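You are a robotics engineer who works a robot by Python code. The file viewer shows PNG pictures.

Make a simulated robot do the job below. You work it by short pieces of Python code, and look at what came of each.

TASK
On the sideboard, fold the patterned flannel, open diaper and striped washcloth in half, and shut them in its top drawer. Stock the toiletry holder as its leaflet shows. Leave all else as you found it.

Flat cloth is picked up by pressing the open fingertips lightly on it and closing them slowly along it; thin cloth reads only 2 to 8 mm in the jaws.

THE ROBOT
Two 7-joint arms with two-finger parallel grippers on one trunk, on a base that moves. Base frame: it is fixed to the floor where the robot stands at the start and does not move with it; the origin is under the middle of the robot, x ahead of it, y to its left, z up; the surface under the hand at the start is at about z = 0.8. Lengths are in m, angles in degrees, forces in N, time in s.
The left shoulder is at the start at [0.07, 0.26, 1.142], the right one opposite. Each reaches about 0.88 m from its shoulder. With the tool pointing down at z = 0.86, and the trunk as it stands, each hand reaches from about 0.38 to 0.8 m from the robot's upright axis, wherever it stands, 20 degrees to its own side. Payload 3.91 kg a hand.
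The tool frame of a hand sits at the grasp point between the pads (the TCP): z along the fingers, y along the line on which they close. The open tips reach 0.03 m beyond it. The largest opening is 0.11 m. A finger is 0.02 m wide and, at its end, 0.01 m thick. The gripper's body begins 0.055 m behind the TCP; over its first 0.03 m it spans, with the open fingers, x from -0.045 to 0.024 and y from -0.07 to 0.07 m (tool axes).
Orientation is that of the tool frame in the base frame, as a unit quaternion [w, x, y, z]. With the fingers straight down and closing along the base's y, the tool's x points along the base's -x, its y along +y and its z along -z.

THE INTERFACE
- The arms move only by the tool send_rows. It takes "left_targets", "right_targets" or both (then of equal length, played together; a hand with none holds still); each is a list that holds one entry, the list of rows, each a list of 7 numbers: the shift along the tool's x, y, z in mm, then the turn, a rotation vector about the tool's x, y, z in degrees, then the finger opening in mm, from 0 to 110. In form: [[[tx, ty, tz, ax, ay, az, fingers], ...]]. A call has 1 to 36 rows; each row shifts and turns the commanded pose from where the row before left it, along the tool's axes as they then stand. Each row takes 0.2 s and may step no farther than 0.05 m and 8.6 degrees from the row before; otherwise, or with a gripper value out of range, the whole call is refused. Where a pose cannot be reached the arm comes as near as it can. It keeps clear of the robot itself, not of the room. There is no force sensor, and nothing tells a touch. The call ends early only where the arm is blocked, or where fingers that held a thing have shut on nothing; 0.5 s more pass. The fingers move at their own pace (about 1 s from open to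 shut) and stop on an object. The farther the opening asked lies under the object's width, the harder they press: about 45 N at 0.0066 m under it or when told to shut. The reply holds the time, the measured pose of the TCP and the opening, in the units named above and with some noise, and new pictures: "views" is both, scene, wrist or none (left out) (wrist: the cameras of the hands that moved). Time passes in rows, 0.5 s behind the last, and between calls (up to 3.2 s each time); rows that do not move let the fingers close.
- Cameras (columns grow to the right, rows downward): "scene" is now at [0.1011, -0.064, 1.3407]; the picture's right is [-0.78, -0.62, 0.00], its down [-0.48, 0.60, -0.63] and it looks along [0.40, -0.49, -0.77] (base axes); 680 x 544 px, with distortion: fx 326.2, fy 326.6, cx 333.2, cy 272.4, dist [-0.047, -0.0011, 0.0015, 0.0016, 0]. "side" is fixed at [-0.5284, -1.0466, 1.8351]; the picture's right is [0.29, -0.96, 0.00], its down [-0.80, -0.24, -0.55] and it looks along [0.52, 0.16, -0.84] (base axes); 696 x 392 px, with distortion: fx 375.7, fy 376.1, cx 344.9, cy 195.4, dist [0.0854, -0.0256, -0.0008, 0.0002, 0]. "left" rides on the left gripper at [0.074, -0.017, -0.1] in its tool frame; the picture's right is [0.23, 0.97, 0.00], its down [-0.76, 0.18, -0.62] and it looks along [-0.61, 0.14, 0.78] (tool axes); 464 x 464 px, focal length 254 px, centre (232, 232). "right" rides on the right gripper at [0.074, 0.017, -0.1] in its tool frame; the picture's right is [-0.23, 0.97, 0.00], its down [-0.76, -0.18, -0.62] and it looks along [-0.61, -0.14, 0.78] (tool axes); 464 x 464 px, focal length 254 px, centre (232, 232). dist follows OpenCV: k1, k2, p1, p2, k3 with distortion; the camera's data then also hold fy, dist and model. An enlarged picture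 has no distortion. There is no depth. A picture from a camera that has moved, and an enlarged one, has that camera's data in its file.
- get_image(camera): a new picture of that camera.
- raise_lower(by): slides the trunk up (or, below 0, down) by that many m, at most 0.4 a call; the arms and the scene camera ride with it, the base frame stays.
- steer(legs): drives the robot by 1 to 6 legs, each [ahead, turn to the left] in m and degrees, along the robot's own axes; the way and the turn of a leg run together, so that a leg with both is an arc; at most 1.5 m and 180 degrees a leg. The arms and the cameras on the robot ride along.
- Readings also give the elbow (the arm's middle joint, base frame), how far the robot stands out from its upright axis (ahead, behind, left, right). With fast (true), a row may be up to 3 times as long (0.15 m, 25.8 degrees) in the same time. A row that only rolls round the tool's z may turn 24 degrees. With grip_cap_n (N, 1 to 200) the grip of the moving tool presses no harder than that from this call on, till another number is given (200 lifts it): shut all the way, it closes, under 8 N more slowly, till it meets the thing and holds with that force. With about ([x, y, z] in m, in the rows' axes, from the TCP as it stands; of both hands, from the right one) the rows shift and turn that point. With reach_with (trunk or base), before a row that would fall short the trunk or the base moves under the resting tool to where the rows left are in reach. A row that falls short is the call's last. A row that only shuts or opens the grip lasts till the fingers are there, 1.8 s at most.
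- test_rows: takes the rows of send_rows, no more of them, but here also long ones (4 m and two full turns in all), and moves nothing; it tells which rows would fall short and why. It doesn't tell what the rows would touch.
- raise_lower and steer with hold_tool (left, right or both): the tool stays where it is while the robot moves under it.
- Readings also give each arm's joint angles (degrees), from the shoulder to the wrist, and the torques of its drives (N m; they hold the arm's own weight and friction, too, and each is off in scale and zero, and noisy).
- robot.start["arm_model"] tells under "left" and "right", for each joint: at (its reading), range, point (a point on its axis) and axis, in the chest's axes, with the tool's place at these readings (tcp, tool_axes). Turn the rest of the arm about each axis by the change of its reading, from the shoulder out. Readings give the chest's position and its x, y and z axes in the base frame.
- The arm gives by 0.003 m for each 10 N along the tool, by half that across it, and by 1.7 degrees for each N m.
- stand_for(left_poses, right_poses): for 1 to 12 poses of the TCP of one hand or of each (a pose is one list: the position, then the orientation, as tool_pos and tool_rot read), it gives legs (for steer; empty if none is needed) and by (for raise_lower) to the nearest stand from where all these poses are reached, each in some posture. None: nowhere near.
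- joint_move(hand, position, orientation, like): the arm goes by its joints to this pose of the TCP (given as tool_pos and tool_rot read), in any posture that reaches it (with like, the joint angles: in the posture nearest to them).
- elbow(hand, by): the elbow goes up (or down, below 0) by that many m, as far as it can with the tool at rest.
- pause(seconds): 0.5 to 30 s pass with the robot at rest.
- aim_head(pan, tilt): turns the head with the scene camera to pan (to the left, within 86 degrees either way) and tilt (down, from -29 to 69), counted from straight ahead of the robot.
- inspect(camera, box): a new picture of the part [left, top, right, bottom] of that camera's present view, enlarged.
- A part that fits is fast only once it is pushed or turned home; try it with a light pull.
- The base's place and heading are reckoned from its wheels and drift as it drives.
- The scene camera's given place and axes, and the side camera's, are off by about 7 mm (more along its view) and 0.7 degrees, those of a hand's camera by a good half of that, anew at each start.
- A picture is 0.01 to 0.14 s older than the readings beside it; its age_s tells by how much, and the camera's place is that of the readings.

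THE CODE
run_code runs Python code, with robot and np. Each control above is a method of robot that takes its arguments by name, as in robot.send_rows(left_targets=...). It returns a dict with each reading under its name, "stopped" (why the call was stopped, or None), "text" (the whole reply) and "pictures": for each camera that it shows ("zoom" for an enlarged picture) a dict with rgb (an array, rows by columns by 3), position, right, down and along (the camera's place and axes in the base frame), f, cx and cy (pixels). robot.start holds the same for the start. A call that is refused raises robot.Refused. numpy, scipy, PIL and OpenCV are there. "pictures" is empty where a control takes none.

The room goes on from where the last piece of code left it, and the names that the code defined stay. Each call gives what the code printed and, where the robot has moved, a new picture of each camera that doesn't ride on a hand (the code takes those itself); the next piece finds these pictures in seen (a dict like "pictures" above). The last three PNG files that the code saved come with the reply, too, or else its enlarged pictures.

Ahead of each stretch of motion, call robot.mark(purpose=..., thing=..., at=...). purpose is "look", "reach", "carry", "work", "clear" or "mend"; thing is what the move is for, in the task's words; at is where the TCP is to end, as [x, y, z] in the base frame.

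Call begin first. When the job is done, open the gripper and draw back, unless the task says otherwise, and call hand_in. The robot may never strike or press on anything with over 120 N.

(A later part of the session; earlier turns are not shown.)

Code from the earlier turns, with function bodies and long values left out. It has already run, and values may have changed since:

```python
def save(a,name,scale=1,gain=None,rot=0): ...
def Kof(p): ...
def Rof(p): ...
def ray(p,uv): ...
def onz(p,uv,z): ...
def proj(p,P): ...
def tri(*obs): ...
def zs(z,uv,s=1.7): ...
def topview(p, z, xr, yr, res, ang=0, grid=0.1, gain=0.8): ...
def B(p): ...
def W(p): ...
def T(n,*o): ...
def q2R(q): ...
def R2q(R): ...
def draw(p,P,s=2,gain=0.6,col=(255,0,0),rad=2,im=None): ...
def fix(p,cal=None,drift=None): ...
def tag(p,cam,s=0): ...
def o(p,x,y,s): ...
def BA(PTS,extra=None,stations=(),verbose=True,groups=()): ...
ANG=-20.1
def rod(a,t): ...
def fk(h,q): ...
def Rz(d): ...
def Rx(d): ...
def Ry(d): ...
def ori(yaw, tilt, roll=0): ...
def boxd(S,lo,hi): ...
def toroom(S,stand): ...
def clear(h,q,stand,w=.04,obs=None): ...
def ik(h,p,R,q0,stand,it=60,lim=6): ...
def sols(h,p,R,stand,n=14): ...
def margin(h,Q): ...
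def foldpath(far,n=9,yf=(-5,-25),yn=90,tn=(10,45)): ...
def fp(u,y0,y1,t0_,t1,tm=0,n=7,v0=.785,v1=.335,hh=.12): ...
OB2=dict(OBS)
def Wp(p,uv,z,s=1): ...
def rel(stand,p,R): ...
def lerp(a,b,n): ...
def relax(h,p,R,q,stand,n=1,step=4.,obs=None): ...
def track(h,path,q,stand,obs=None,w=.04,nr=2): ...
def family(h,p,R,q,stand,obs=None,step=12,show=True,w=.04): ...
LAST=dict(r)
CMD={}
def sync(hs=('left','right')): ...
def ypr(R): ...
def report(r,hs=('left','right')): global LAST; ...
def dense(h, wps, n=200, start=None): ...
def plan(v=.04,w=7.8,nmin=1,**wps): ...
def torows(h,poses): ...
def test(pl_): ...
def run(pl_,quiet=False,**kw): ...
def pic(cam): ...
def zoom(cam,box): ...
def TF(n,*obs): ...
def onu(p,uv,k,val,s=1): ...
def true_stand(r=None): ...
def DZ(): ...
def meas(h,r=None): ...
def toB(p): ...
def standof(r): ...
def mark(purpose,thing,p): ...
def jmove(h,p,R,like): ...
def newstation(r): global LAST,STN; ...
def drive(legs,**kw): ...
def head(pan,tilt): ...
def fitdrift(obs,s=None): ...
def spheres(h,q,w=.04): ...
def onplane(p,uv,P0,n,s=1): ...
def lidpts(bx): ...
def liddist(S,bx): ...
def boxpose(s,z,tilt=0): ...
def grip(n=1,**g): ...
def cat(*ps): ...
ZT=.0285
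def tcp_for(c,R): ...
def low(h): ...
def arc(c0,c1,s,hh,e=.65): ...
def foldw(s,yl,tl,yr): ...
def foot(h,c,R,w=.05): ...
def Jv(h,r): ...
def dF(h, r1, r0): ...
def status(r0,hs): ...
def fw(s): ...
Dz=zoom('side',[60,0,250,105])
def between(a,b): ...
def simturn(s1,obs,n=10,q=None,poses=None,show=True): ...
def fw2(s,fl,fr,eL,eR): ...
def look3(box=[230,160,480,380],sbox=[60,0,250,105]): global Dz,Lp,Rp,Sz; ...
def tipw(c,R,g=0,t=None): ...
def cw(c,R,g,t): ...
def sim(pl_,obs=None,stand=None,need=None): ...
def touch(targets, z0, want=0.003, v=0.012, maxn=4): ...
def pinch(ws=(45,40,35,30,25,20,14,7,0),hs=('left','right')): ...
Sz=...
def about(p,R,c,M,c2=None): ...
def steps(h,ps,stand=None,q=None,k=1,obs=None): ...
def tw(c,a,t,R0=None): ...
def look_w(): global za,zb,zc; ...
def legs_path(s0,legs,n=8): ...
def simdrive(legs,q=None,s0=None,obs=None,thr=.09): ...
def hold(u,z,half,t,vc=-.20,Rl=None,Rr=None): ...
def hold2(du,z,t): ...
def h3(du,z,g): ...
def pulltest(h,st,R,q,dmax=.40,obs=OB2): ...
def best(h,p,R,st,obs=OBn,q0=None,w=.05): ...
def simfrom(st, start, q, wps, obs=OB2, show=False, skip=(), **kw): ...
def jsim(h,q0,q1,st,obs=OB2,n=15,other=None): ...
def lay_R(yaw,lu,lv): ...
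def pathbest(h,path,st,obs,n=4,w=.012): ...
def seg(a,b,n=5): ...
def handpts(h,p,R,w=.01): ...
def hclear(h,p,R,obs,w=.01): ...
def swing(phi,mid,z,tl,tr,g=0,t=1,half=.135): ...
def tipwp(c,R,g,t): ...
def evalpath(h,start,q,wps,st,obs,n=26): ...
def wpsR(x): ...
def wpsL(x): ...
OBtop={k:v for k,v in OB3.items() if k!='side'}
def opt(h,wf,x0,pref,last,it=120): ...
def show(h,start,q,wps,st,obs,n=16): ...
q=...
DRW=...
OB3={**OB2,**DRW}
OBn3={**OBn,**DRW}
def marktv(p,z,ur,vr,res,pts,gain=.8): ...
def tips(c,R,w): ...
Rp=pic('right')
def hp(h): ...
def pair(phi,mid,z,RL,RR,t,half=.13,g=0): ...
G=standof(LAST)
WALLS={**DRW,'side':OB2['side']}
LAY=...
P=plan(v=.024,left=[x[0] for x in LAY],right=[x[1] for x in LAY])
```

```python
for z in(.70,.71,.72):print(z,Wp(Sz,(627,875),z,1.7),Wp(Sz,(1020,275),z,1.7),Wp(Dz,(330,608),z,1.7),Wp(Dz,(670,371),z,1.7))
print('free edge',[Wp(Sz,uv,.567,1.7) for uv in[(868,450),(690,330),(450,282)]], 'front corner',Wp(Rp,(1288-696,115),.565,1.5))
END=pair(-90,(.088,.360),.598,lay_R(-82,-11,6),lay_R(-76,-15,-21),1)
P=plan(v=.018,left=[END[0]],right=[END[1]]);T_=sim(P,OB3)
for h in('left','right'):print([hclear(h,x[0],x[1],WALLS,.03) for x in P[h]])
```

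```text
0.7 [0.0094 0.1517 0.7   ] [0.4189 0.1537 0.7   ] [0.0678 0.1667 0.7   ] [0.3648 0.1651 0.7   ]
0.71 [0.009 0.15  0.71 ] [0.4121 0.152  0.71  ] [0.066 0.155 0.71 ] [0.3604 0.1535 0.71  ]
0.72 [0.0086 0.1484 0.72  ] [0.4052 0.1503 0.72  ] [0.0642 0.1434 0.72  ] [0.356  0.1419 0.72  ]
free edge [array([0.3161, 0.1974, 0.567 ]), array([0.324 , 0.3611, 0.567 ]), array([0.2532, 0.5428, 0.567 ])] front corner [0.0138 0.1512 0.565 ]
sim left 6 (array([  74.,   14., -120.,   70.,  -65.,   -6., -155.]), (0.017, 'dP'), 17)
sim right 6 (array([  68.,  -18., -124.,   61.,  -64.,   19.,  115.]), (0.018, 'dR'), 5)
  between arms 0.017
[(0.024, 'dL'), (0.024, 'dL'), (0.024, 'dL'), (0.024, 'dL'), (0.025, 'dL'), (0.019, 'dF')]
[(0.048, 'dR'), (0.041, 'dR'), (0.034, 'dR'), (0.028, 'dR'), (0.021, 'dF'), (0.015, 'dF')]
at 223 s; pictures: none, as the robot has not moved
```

```python
run(P)
mark('clear','patterned flannel',[.15,.5,.8])
run(grip(left=32,right=32),quiet=True)
UP=dict(left=[(CMD['left'][0]+[.008,0,.05],CMD['left'][1],32,1),(np.array([.15,.53,.80]),lay_R(-70,5,3),40,3.5)],right=[(CMD['right'][0]+[.01,.008,.05],CMD['right'][1],32,1),(np.array([.20,.20,.80]),lay_R(-70,-5,-8),40,3.5)])
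P=plan(**UP);sim(P,OB3,need=.012)
for h in('left','right'):print(min(hclear(h,x[0],x[1],WALLS,.04) for x in P[h]))
look3([130,220,430,470],[40,40,250,160])
```

```text
t 225.2 stopped None stand [-0.122 -0.032 43.535  1.141]
  left [0.092  0.4877 0.62  ] [ 152.3   12.3 -126.2] err [-0.2 -0.1  0.5] 0.3 grip 0.0021 
     q [  74.    14.4 -120.3   70.3  -64.9   -6.3 -155. ] elb [-0.06  0.49  1.02] chest 0.152 
     tq [24.59, 1.58, 4.49, -2.02, -1.04, -0.72, -0.08]
  right [0.0941 0.239  0.6197] [-127.5   25.3  -48.5] err [0.4 1.4 1.9] 0.5 grip 0.0021 
     q [  67.2  -16.8 -120.6   60.5  -67.2   16.1  113. ] elb [0.23 0.14 0.99] chest 0.07 
     tq [17.63, -4.27, 4.5, 1.64, -0.98, 0.84, 0.03]
sim left 7 (array([  91.,   27., -108.,   86.,  -69.,   -3., -144.]), (0.019, 'dP'), 14)
sim right 7 (array([  90.,    6., -107.,  108.,  -75.,    4.,  125.]), (0.027, 'dP'), 7)
  between arms 0.009
Traceback (most recent call last):
  File "code131", line 5, in <module>
    P=plan(**UP);sim(P,OB3,need=.012)
                 ~~~^^^^^^^^^^^^^^^^^
  File "code55", line 11, in sim
    if need is not None and not ok:raise RuntimeError('simulation says no')
                                   ^^^^^^^^^^^^^^^^^^^^^^^^^^^^^^^^^^^^^^^^
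RuntimeError: simulation says no
at 226 s; pictures: scene, side
```

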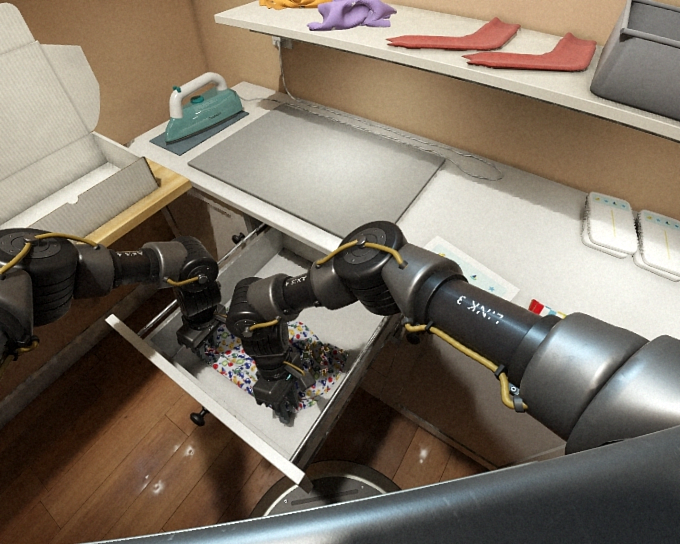

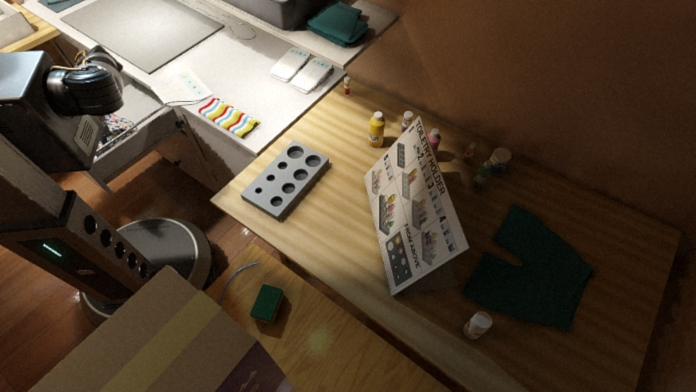

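```python
look3([130,240,400,470],[40,40,250,160])
```

```text
at 226 s; pictures: a.png, b.png, c.png
```

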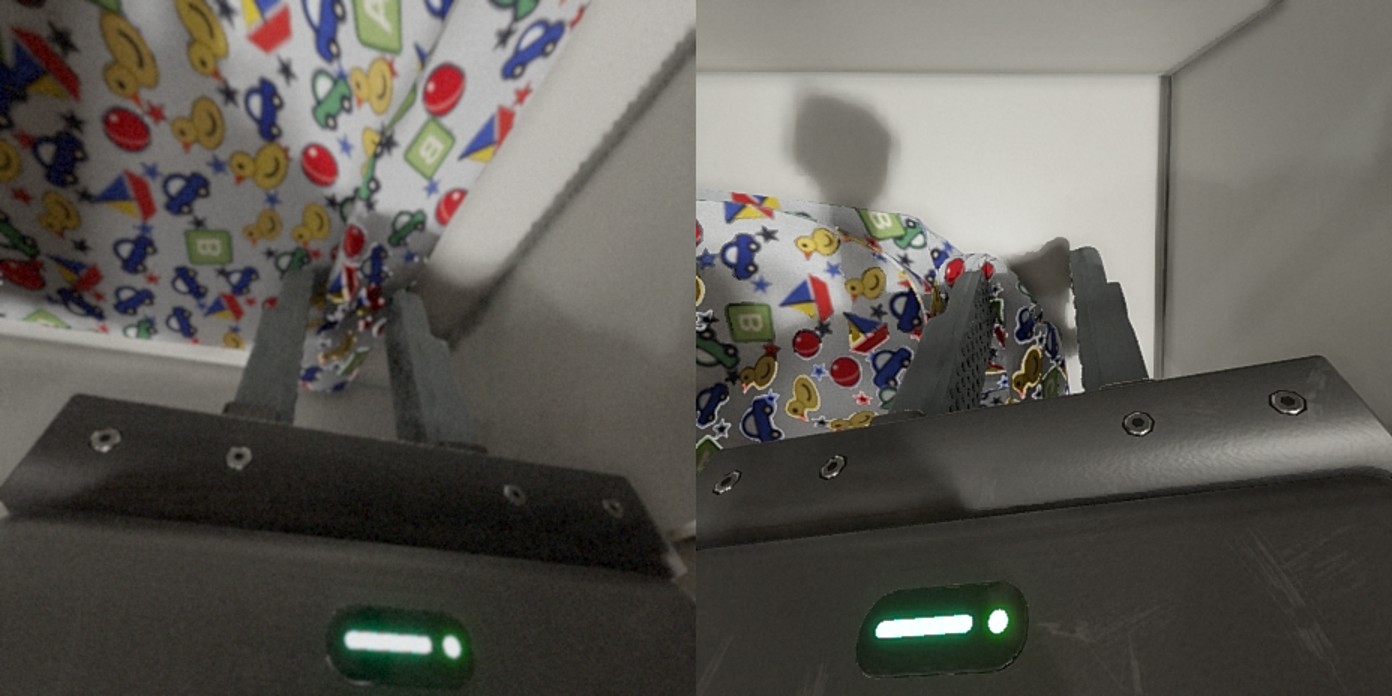

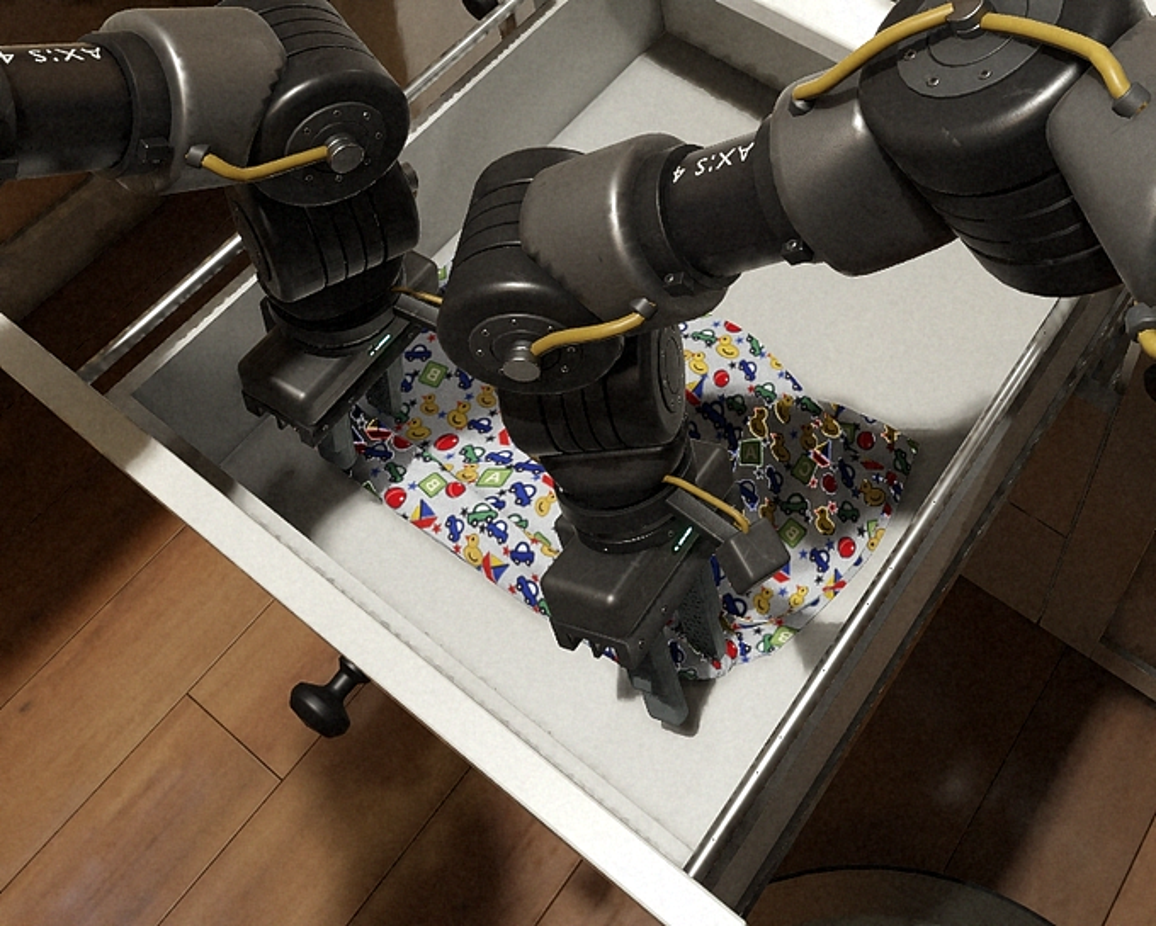

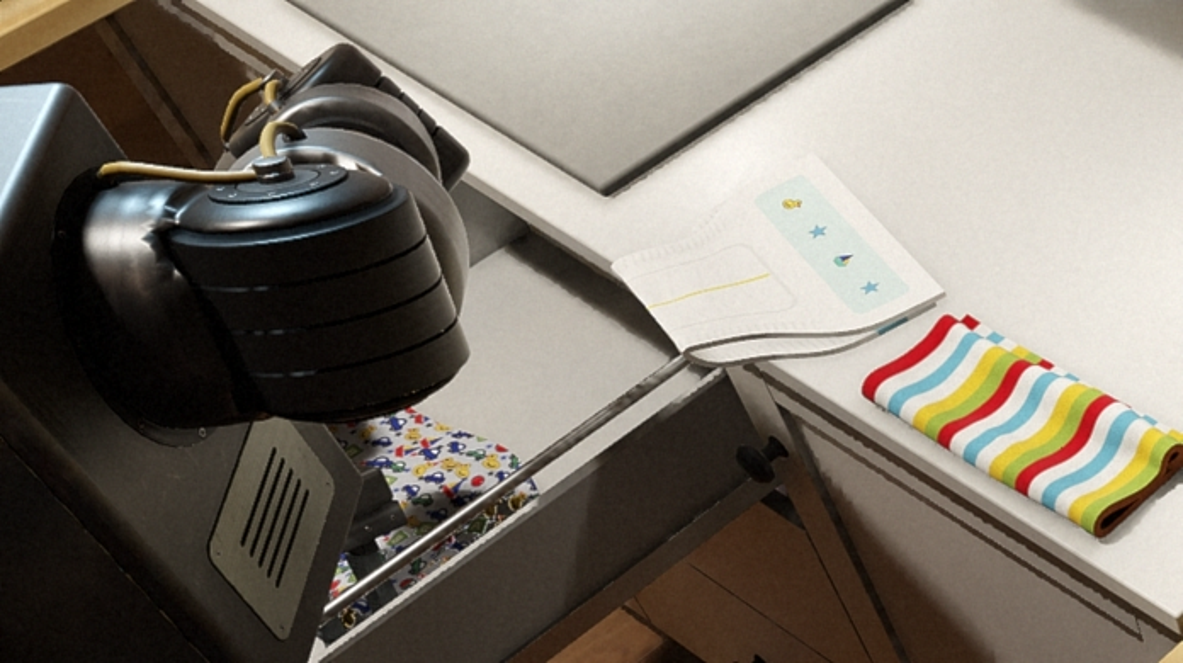

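```python
UP=dict(left=[(CMD['left'][0]+[.002,.002,.05],lay_R(-80,-9,4),32,1),(np.array([.14,.545,.80]),lay_R(-65,10,-5),40,3.3)],right=[(CMD['right'][0]+[.006,0,.05],lay_R(-76,-15,-19),32,1),(np.array([.13,.215,.76]),lay_R(-76,-12,-12),36,2.4),(np.array([.21,.12,.85]),lay_R(-70,-5,-3),40,3.8)])
UP['left'].append((np.array([.16,.555,.83]),lay_R(-62,14,-8),40,3.8))
P=plan(**UP);sim(P,OB3,need=.012)
for h in('left','right'):print(min(hclear(h,x[0],x[1],WALLS,.04) for x in P[h]))
run(P);look3([130,240,400,470],[40,40,250,160])
```

```text
sim left 9 (array([  90.,   33., -102.,   81.,  -63.,    8., -145.]), (0.015, 'dP'), 16)
sim right 9 (array([  94.,   18., -101.,  132.,  -76.,    0.,  138.]), (0.026, 'dP'), 8)
  between arms 0.022
(0.018, 'dL')
(0.025, 'dF')
t 228.4 stopped None stand [-0.122 -0.032 43.535  1.141]
  left [0.1599 0.555  0.8302] [-29.7  16.1  31.4] err [-0.1 -0.   0.2] 0.2 grip 0.0393 
     q [  90.    33.5 -102.    81.5  -63.4    8.5 -144.9] elb [-0.16  0.56  1.14] ltab 0.125 
     tq [23.75, 0.61, 8.27, -0.14, 0.59, 0.08, 0.01]
  right [0.2105 0.1191 0.8506] [-150.1    5.6  -80.1] err [ 0.5 -0.9  0.6] 0.3 grip 0.0382 
     q [  98.4   16.3 -107.7  132.7  -69.8    0.3  137.8] elb [0.41 0.02 1.19] chest 0.101 
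     tq [20.1, 0.37, 6.36, 0.7, 0.04, 0.05, 0.05]
at 228 s; pictures: scene, side, a.png, b.png, c.png
```

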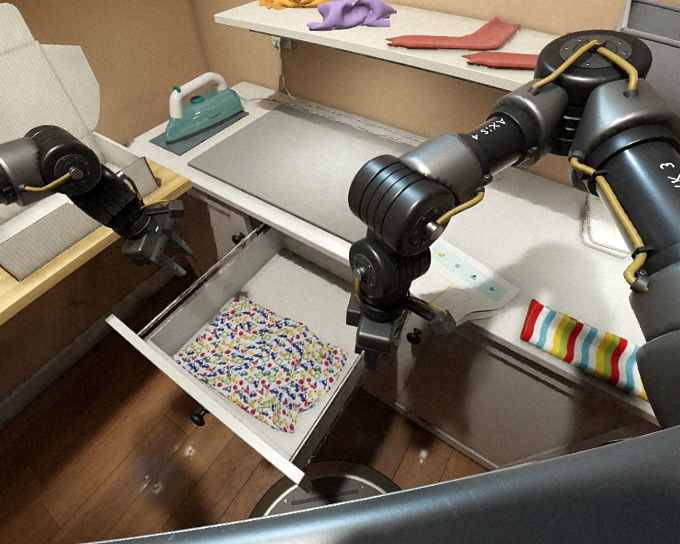

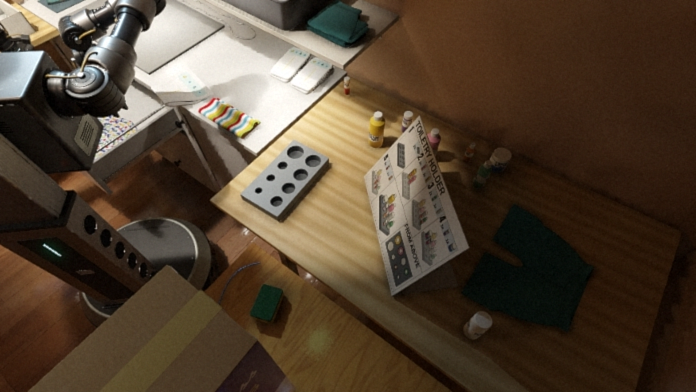

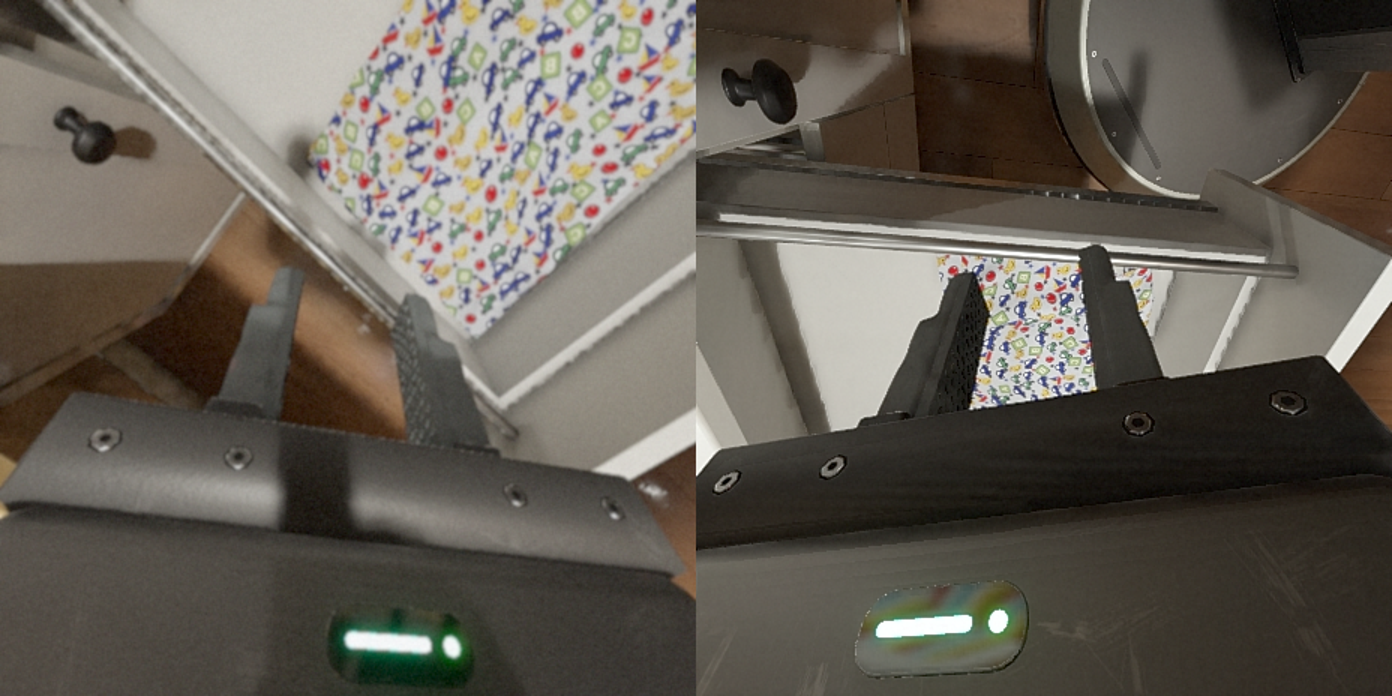

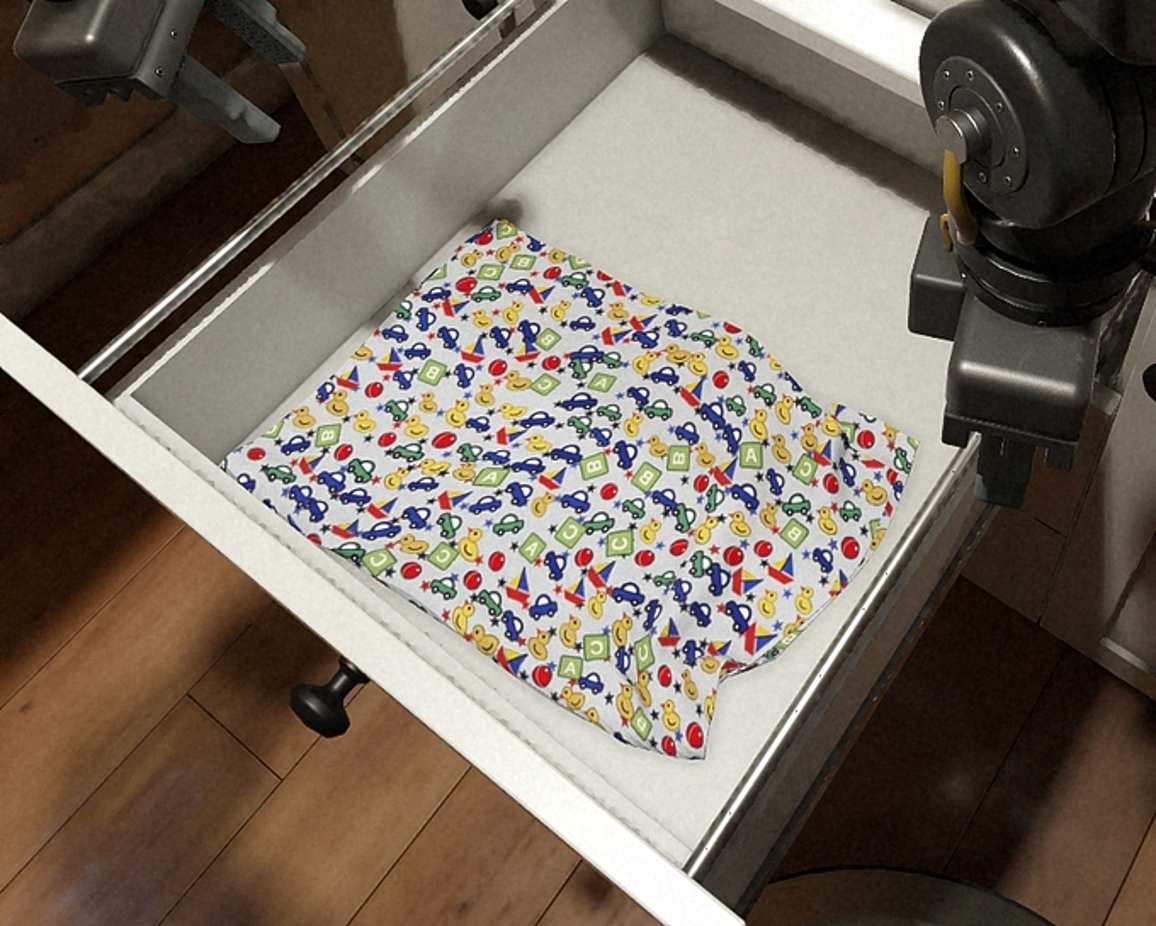

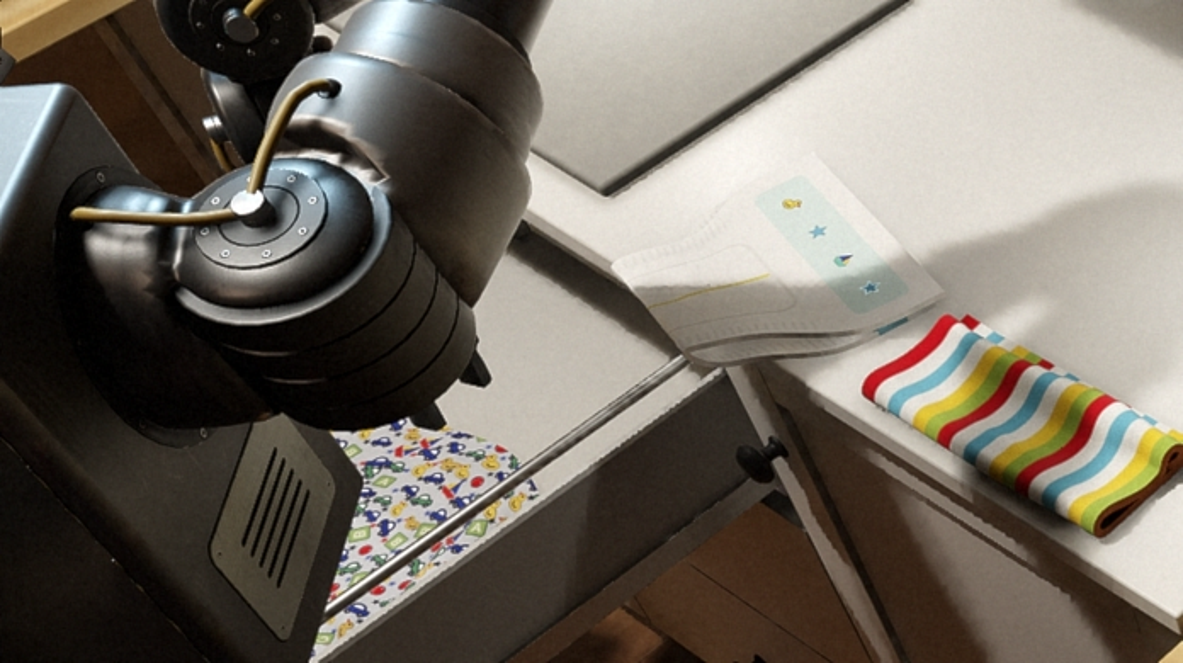

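```python
save(topview(fix(Sz),.569,(0,.42),(.13,.6),.0005,ANG,.05,.9),'a.png')
z1=zoom('scene',[215,280,295,330]);z2=zoom('scene',[280,330,370,440])
save(z1['rgb'],'b.png',1.4);save(z2['rgb'],'c.png',1.6)
```

```text
at 228 s; pictures: a.png, b.png, c.png
```

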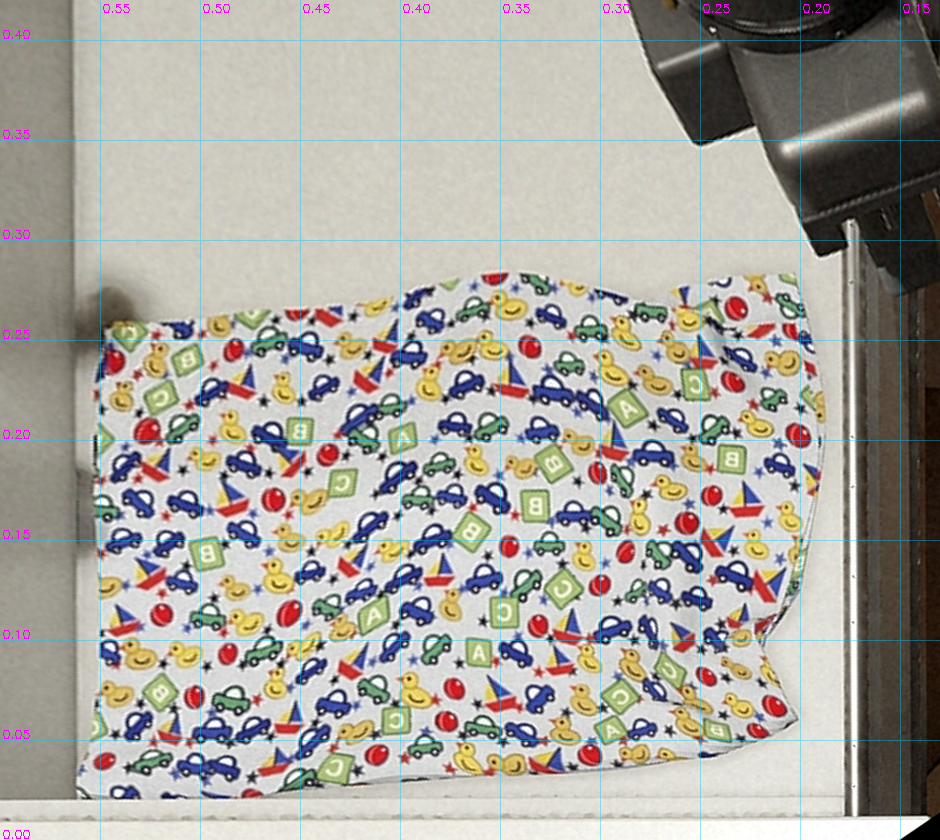

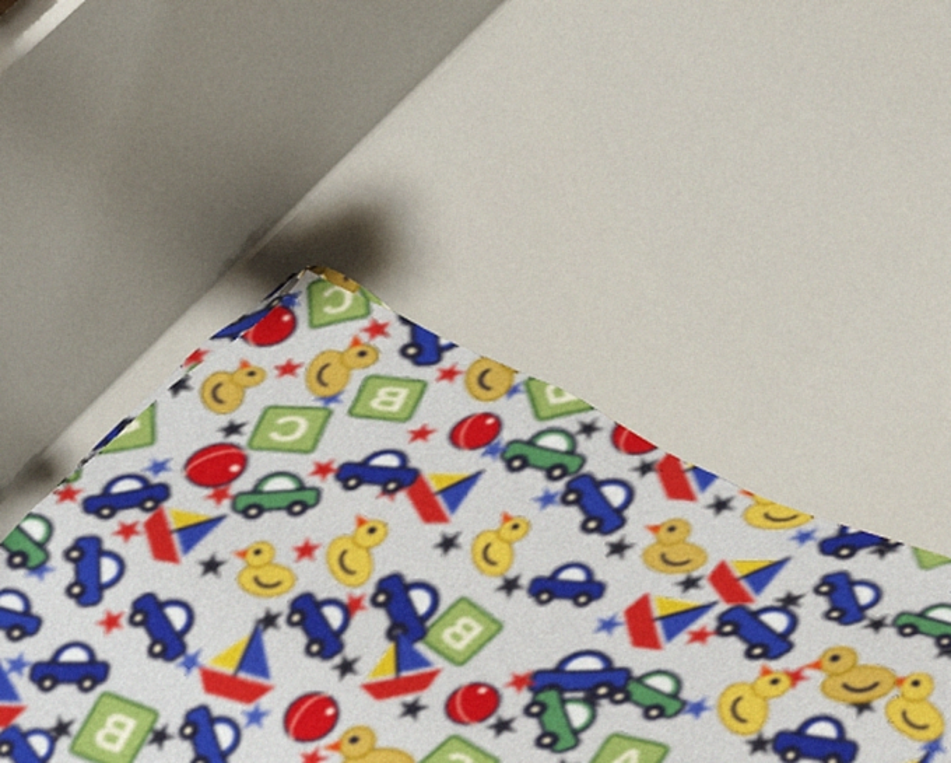

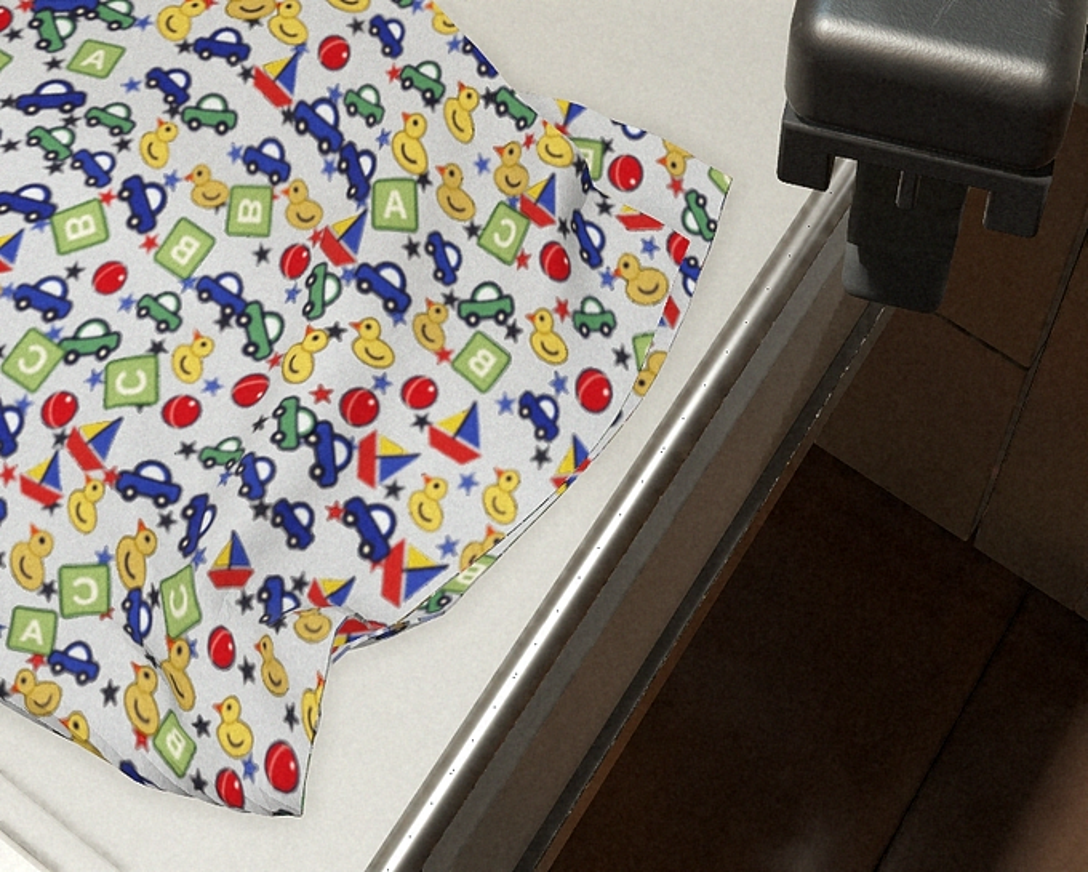

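```python
Z1=zoom('scene',[390,230,540,345]);D1=zoom('side',[145,60,225,115])
save(Z1['rgb'],'a.png',1.6,1.2);save(D1['rgb'],'b.png',1.8,1.6)
print(D1['rgb'].shape)
```

```text
(390, 696, 3)
at 228 s; pictures: a.png, b.png
```

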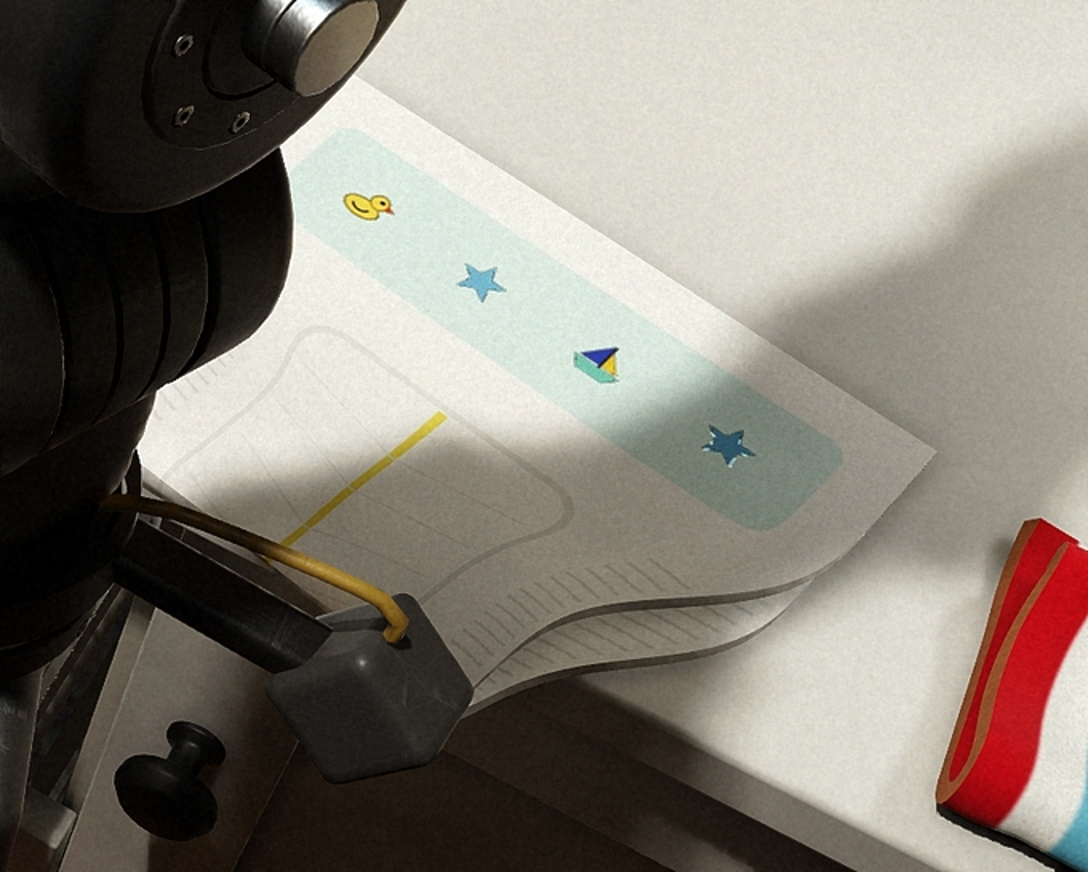

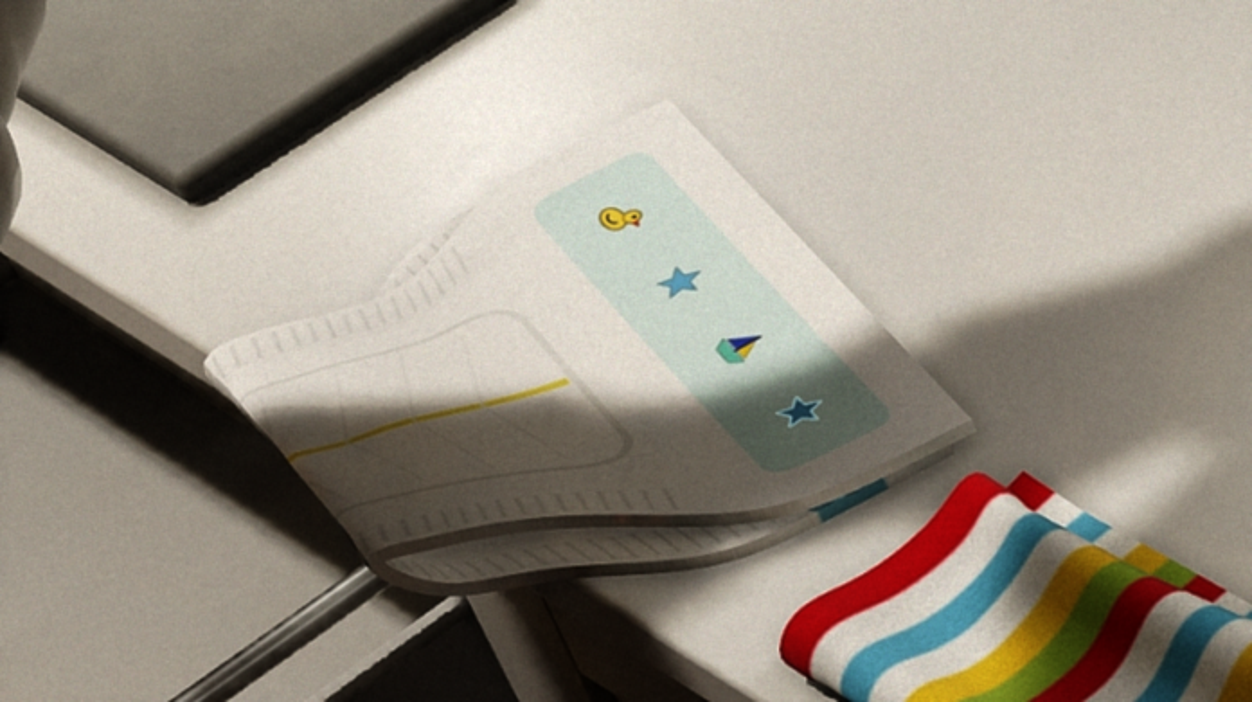

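```python
TF('y0',o(Z1,262,560,1.6),o(D1,290,460,1.8));TF('y1',o(Z1,440,415,1.6),o(D1,567,381,1.8));TF('c',o(Z1,936,450,1.6),o(D1,972,420,1.8));TF('duck',o(Z1,365,207,1.6),o(D1,617,218,1.8))
for z in(.81,.82,.825):print(z,Wp(D1,(207,362),z,1.8),Wp(D1,(368,556),z,1.8),Wp(D1,(667,100),z,1.8))
print('loop bottom',Wp(D1,(430,595),.797,1.8))
G=standof(LAST);qL=np.array(LAST['left_joint angles']);qR=np.array(LAST['right_joint angles'])
for yaw in(-12,-25,-35):
  for tilt in(70,82):
    for roll in(90,-90):
        R=ori(yaw,tilt,roll);p=np.array([.362,.06,.808])-R[:,2]*.024
        print(yaw,tilt,roll,'cam',(R[:,0]).round(1),best('left',p,R,G,OBn3))
```

```text
y0 [0.3409 0.0814 0.8256] [0.0006, 0.0006]
y1 [0.4239 0.0611 0.8092] [0.0008, 0.0008]
c [ 0.4867 -0.0562  0.8115] [0.0013, 0.0013]
duck [0.4842 0.1086 0.8093] [0.0006, 0.0006]
0.81 [0.3606 0.157  0.81  ] [0.3346 0.0465 0.81  ] [0.5318 0.1396 0.81  ]
0.82 [0.3558 0.1442 0.82  ] [0.33   0.0348 0.82  ] [0.5253 0.1269 0.82  ]
0.825 [0.3534 0.1378 0.825 ] [0.3277 0.029  0.825 ] [0.522  0.1206 0.825 ]
loop bottom [0.3409 0.0329 0.797 ]
-12 70 90 cam [-0.2 -1.   0. ] (18.2, 'dR', 0.056, 18, array([  52.,   -5., -106.,   97.,   24.,  -51.,  142.]), array([0.  , 0.36, 0.9 ]))
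-12 70 -90 cam [0.2 1.  0. ] (17.6, 'chest', 0.059, 18, array([  54.,   -5., -109.,   97.,   24.,  -51.,  -35.]), array([0.01, 0.36, 0.91]))
-12 82 90 cam [-0.2 -1.   0. ] (11.0, 'dR', 0.028, 14, array([  56.,   -9., -124.,   91.,   50.,  -42.,  141.]), array([0.02, 0.35, 0.92]))
-12 82 -90 cam [0.2 1.  0. ] (11.0, 'dR', 0.027, 14, array([  56.,   -9., -124.,   91.,   50.,  -42.,  -39.]), array([0.02, 0.35, 0.92]))
-25 70 90 cam [-0.4 -0.9  0. ] (18.8, 'dR', 0.047, 23, array([  54.,   -0., -100.,   97.,    5.,  -36.,  148.]), array([-0.01,  0.39,  0.91]))
-25 70 -90 cam [0.4 0.9 0. ] (21.9, 'dR', 0.055, 23, array([ 52.,  -0., -98.,  97.,   4., -36., -33.]), array([-0.01,  0.39,  0.91]))
-25 82 90 cam [-0.4 -0.9  0. ] (9.6, 'dR', 0.024, 23, array([  51.,   -0., -107.,   92.,   25.,  -24.,  140.]), array([-0.02,  0.38,  0.9 ]))
-25 82 -90 cam [0.4 0.9 0. ] (14.1, 'dR', 0.035, 23, array([  50.,    0., -105.,   92.,   24.,  -23.,  -41.]), array([-0.03,  0.38,  0.89]))
-35 70 90 cam [-0.6 -0.8  0. ] (17.8, 'dR', 0.044, 25, array([ 51.,   2., -89.,  93., -10., -23., 145.]), array([-0.02,  0.39,  0.9 ]))
-35 70 -90 cam [0.6 0.8 0. ] (19.1, 'dR', 0.048, 22, array([  66.,   -1., -111.,   94.,    7.,  -23.,  -19.]), array([0.02, 0.41, 0.98]))
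-35 82 90 cam [-0.6 -0.8  0. ] (8.0, 'dR', 0.02, 26, array([ 48.,   3., -95.,  90.,   7., -11., 139.]), array([-0.04,  0.39,  0.88]))
-35 82 -90 cam [0.6 0.8 0. ] (10.2, 'dR', 0.025, 26, array([ 49.,   3., -98.,  90.,   9., -11., -40.]), array([-0.03,  0.39,  0.89]))
at 228 s; pictures: none, as the robot has not moved
```

```python
RD=ori(-18,76,-90);cD=np.array([.364,.0765,.806]);pD=cD-RD[:,2]*ZT
wL=[(np.array([.20,.42,.85]),ori(-35,45,-25),45,2.2),(np.array([.235,.22,.845]),ori(-24,68,-72),52,4.6),(pD-RD[:,2]*.05,RD,56,6.4)]
Rpark=lay_R(-20,15,-5)
wR=[(np.array([.29,-.04,.92]),lay_R(-55,5,-5),40,2),(np.array([.36,-.20,.95]),Rpark,40,4),(np.array([.36,-.20,.95]),Rpark,40,6.4)]
r=simfrom(G,{},{'left':qL,'right':qR},dict(left=wL,right=wR),obs=OB3,show=True)
steps('left',r[0]['left'],G,qL,3,OB3);steps('right',r[0]['right'],G,qR,3,OB3)
def tp(c,R,g,t):return (np.array(c,float)-R[:,2]*ZT,R,g,t)
CAR=[tp((.355,.085,.85),ori(-18,72,-90),0,1),tp((.30,.24,.93),ori(-14,52,-90),0,3),tp((.275,.42,.90),ori(-8,32,-90),0,5),tp((.295,.43,.78),ori(-5,30,-90),0,6.5),tp((.325,.43,.71),ori(-5,34,-90),0,7.5),tp((.275,.43,.612),ori(-5,38,-90),0,9)]
q=ik('left',pD,RD,r[1]['left'],G,40,lim=2)[0];print(q.round(),hclear('left',pD,RD,WALLS,.056),hclear('left',pD,RD,WALLS,.008))
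r2=simfrom(G,{'left':(pD,RD,0)},{'left':q},dict(left=CAR),obs=OB3,show=True)
if r2:steps('left',r2[0]['left'],G,q,2,OB3);print([hclear('left',x[0],x[1],WALLS,.01) for x in r2[0]['left'][10:]])
```

```text
left 20 [ 26.   6. -75. 108.   5. -37. -65.] (0.006, 'dP') m 21 elb [-0.13  0.33  0.8 ]
   right IK fails
0 [0.216 0.109 0.856] [  99.   18. -108.  135.  -70.    1.  138.] 0.0002 chest 0.097 elb [0.43 0.02 1.19]
2 [0.239 0.064 0.88 ] [ 121.   13. -134.  142.  -45.   -1.  133.] 0.0008 chest 0.079 elb [0.39 0.01 1.31]
4 [0.262 0.018 0.9  ] [ 133.    9. -145.  142.  -28.    2.  119.] 0.0265 chest 0.081 elb [0.35 0.   1.38]
6 [ 0.284 -0.027  0.916] [ 139.   13. -145.  142.  -26.    5.  107.] 0.0497 chest 0.09 elb [ 0.34 -0.04  1.41]
8 [ 0.308 -0.079  0.929] [ 134.   37. -145.  142.  -57.   12.   90.] 0.0734 planter 0.133 elb [ 0.43 -0.16  1.34]
10 [ 0.336 -0.144  0.941] [ 146.   56. -145.  142.  -74.   20.   62.] 0.1634 planter 0.132 elb [ 0.42 -0.29  1.32]
12 [ 0.356 -0.192  0.949] [ 144.   67. -145.  142.  -82.    9.   45.] 0.0861 shelf 0.113 elb [ 0.43 -0.34  1.26]
14 [ 0.36 -0.2   0.95] [ 143.   67. -145.  142.  -82.    8.   40.] 0.0927 shelf 0.108 elb [ 0.43 -0.34  1.26]
16 [ 0.36 -0.2   0.95] [ 143.   67. -145.  142.  -82.    8.   40.] 0.0927 shelf 0.108 elb [ 0.43 -0.34  1.26]
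18 [ 0.36 -0.2   0.95] [ 143.   67. -145.  142.  -82.    8.   40.] 0.0927 shelf 0.108 elb [ 0.43 -0.34  1.26]
19 [ 0.36 -0.2   0.95] [ 143.   67. -145.  142.  -82.    8.   40.] 0.0927 shelf 0.108 elb [ 0.43 -0.34  1.26]
Traceback (most recent call last):
  File "code137", line 6, in <module>
    steps('left',r[0]['left'],G,qL,3,OB3);steps('right',r[0]['right'],G,qR,3,OB3)
                 ~^^^
TypeError: 'NoneType' object is not subscriptable
at 228 s; pictures: none, as the robot has not moved
```

```python
wR=[(np.array([.34,.07,.92]),lay_R(-30,8,2),40,2),(np.array([.45,-.03,.94]),lay_R(25,12,15),40,4),(np.array([.46,-.14,.93]),ori(75,35),40,6)]
r=simfrom(G,{},{'right':qR},dict(right=wR),obs=OB3,show=True)
if r:steps('right',r[0]['right'],G,qR,3,OB3)
pre=pD-RD[:,2]*.05
FL=family('left',pre,RD,np.array([52,0,-100,105,5,-36,-35.]),G,OB3,step=12)
for q in FL:
    if -125<q[2]<-95:print(q.round());jsim('left',qL,q,G,OB3,other=r[1]['right'] if r else None)
```

```text
right 21 [ 118.  107. -106.  133.  -69.    4.  -93.] (0.064, 'shelf') m 4 elb [ 0.31 -0.49  1.09]
0 [0.222 0.118 0.858] [ 100.   18. -108.  133.  -71.    1.  133.] 0.0 shelf 0.101 elb [0.43 0.02 1.2 ]
3 [0.293 0.094 0.901] [ 108.   26. -108.  136.  -75.    3.  107.] 0.0 shelf 0.087 elb [ 0.45 -0.04  1.24]
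6 [0.355 0.062 0.924] [ 112.   38. -110.  139.  -79.   -1.   77.] 0.0 shelf 0.075 elb [ 0.47 -0.12  1.25]
9 [0.411 0.022 0.934] [ 114.   53. -110.  139.  -80.   -5.   40.] 0.0001 shelf 0.064 elb [ 0.47 -0.21  1.23]
12 [ 0.448 -0.024  0.94 ] [ 116.   68. -109.  138.  -78.   -7.    2.] 0.0001 shelf 0.078 elb [ 0.45 -0.31  1.2 ]
15 [ 0.456 -0.069  0.939] [ 117.   84. -108.  140.  -74.   -8.  -34.] 0.0001 shelf 0.082 elb [ 0.41 -0.4   1.16]
18 [ 0.459 -0.116  0.934] [ 118.  101. -106.  137.  -70.   -1.  -73.] 0.0 shelf 0.097 elb [ 0.34 -0.47  1.11]
20 [ 0.46 -0.14  0.93] [ 118.  107. -106.  133.  -69.    4.  -93.] 0.0 shelf 0.107 elb [ 0.31 -0.49  1.09]
    [ -6. -18. -30. 107. -33. -41. -95.] elb [-0.17  0.1   0.79] m 5 chest -0.068
    [ -2. -13. -36. 107. -27. -40. -90.] elb [-0.17  0.14  0.78] m 10 chest -0.046
    [  2.  -8. -43. 108. -21. -39. -86.] elb [-0.17  0.18  0.77] m 15 chest -0.025
    [  7.  -4. -49. 108. -16. -38. -81.] elb [-0.17  0.21  0.77] m 19 dP -0.008
    [ 12.  -0. -56. 108. -10. -37. -76.] elb [-0.16  0.25  0.77] m 23 dP -0.006
    [ 17.   3. -64. 108.  -4. -37. -72.] elb [-0.15  0.28  0.78] m 26 dP -0.002
    [ 22.   5. -71. 108.   2. -37. -67.] elb [-0.14  0.31  0.79] m 28 dP 0.003
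    [ 28.   7. -78. 108.   8. -37. -63.] elb [-0.13  0.34  0.81] m 30 dP 0.009
    [ 34.   7. -86. 108.  13. -38. -58.] elb [-0.11  0.37  0.83] m 30 dP 0.016
    [ 40.   8. -94. 108.  19. -38. -54.] elb [-0.09  0.39  0.85] m 31 dP 0.024
    [  46.    7. -101.  107.   24.  -39.  -50.] elb [-0.07  0.4   0.87] m 30 dP 0.03
    [  52.    6. -109.  107.   30.  -41.  -45.] elb [-0.05  0.41  0.9 ] m 29 dP 0.032
    [  57.    4. -116.  107.   35.  -42.  -41.] elb [-0.02  0.42  0.92] m 27 dP 0.035
    [  63.    1. -123.  107.   41.  -44.  -36.] elb [0.   0.42 0.95] m 24 dP 0.038
    [  68.   -2. -131.  106.   46.  -46.  -31.] elb [0.02 0.41 0.98] m 16 dP 0.042
    [  73.   -6. -138.  106.   52.  -48.  -27.] elb [0.05 0.4  1.01] m 9 dR 0.047
    [  77.  -11. -145.  105.   57.  -51.  -22.] elb [0.07 0.38 1.03] m 2 dR 0.047
[  46.    7. -101.  107.   24.  -39.  -50.]
   jsim (0.03, 'dP') zmin 0.753 between 0.283
[  52.    6. -109.  107.   30.  -41.  -45.]
   jsim (0.032, 'dP') zmin 0.758 between 0.283
[  57.    4. -116.  107.   35.  -42.  -41.]
   jsim (0.035, 'dP') zmin 0.763 between 0.283
[  63.    1. -123.  107.   41.  -44.  -36.]
   jsim (0.037, 'dR') zmin 0.768 between 0.283
at 228 s; pictures: none, as the robot has not moved
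```

```python
def rsearch(h,start,q,wf,x0,sig,st,obs,it=200,reg=.0003,mcap=14,n=22,seed=0):
    rg=np.random.default_rng(seed);x0=np.array(x0,float);sig=np.array(sig,float)
    def f(x):
        P_,R_,G_=dense(h,wf(x),n,start);t=track(h,list(zip(P_,R_.as_matrix())),q,st,obs,.04,nr=0)
        if t is None:return -999,None
        return min(min(margin(h,t[0]),mcap)*3,t[1][0]*1000)-reg*100*np.sum(((x-x0)/sig)**2)*10,t
    bx=x0.copy();bf=f(bx)
    for i in range(it):
        x=bx+rg.normal(0,1,len(bx))*sig*(rg.random(len(bx))<.5)*(1 if bf[1] else 2);fx=f(x)
        if fx[0]>bf[0]:bx,bf=x,fx
    print(h,bx.round(3),round(bf[0],1),bf[1] and (bf[1][1],round(margin(h,bf[1][0])),bf[1][0][-1].round(),bf[1][2][-1][4,:3].round(2)));return bx
RD=ori(-16,70,-90);pD=cD-RD[:,2]*ZT;pre=pD-RD[:,2]*.04
wf=lambda x:[(np.array([x[6],.40,x[8]]),ori(*x[0:3]),45,2.2),(np.array([x[7],.22,x[9]]),ori(*x[3:6]),52,4.6),(pre,RD,56,6.4),(pD,RD,56,7.2)]
xl=rsearch('left',CMD['left'],qL,wf,[-35,35,-25,-24,58,-72,.21,.26,.85,.85],[12,10,20,12,10,20,.02,.02,.02,.02],G,OBn3,300)
```

```text
left [-28.185  25.573 -11.859 -11.608  42.353 -85.19    0.207   0.269   0.846   0.852] 40.2 ((0.043, 'dP'), 20, array([ 49.,  -0., -98.,  99.,  14., -44., -40.]), array([-0.02,  0.38,  0.89]))
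at 228 s; pictures: none, as the robot has not moved
```

```python
q=np.array([49,0,-98,99,14,-44,-40.]);q=ik('left',pD,RD,q,G,40,lim=2)[0]
CAR=[tp((.352,.085,.85),ori(-16,66,-90),0,1),tp((.31,.24,.925),ori(-14,48,-90),0,3),tp((.275,.42,.90),ori(-8,30,-90),0,5),tp((.295,.43,.78),ori(-5,30,-90),0,6.5),tp((.32,.43,.71),ori(-5,33,-90),0,7.5),tp((.275,.43,.612),ori(-5,36,-90),0,9)]
r2=simfrom(G,{'left':(pD,RD,0)},{'left':q},dict(left=CAR),obs=OBn3,show=True)
if r2:steps('left',r2[0]['left'],G,q,2,OB3);print([hclear('left',x[0],x[1],WALLS,.01) for x in r2[0]['left'][10:]])
wL=wf(xl)[:3];wR=[(np.array([.35,.07,.92]),lay_R(-30,8,2),40,2),(np.array([.46,-.03,.935]),lay_R(25,10,13),40,4.2),(np.array([.475,-.14,.925]),ori(78,33),40,6.4)]
P=plan(left=wL,right=wR);sim(P,OB3,need=.03);test(P)
```

```text
Traceback (most recent call last):
  File "code140", line 2, in <module>
    CAR=[tp((.352,.085,.85),ori(-16,66,-90),0,1),tp((.31,.24,.925),ori(-14,48,-90),0,3),tp((.275,.42,.90),ori(-8,30,-90),0,5),tp((.295,.43,.78),ori(-5,30,-90),0,6.5),tp((.32,.43,.71),ori(-5,33,-90),0,7.5),tp((.275,.43,.612),ori(-5,36,-90),0,9)]
         ^^
NameError: name 'tp' is not defined
at 228 s; pictures: none, as the robot has not moved
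```

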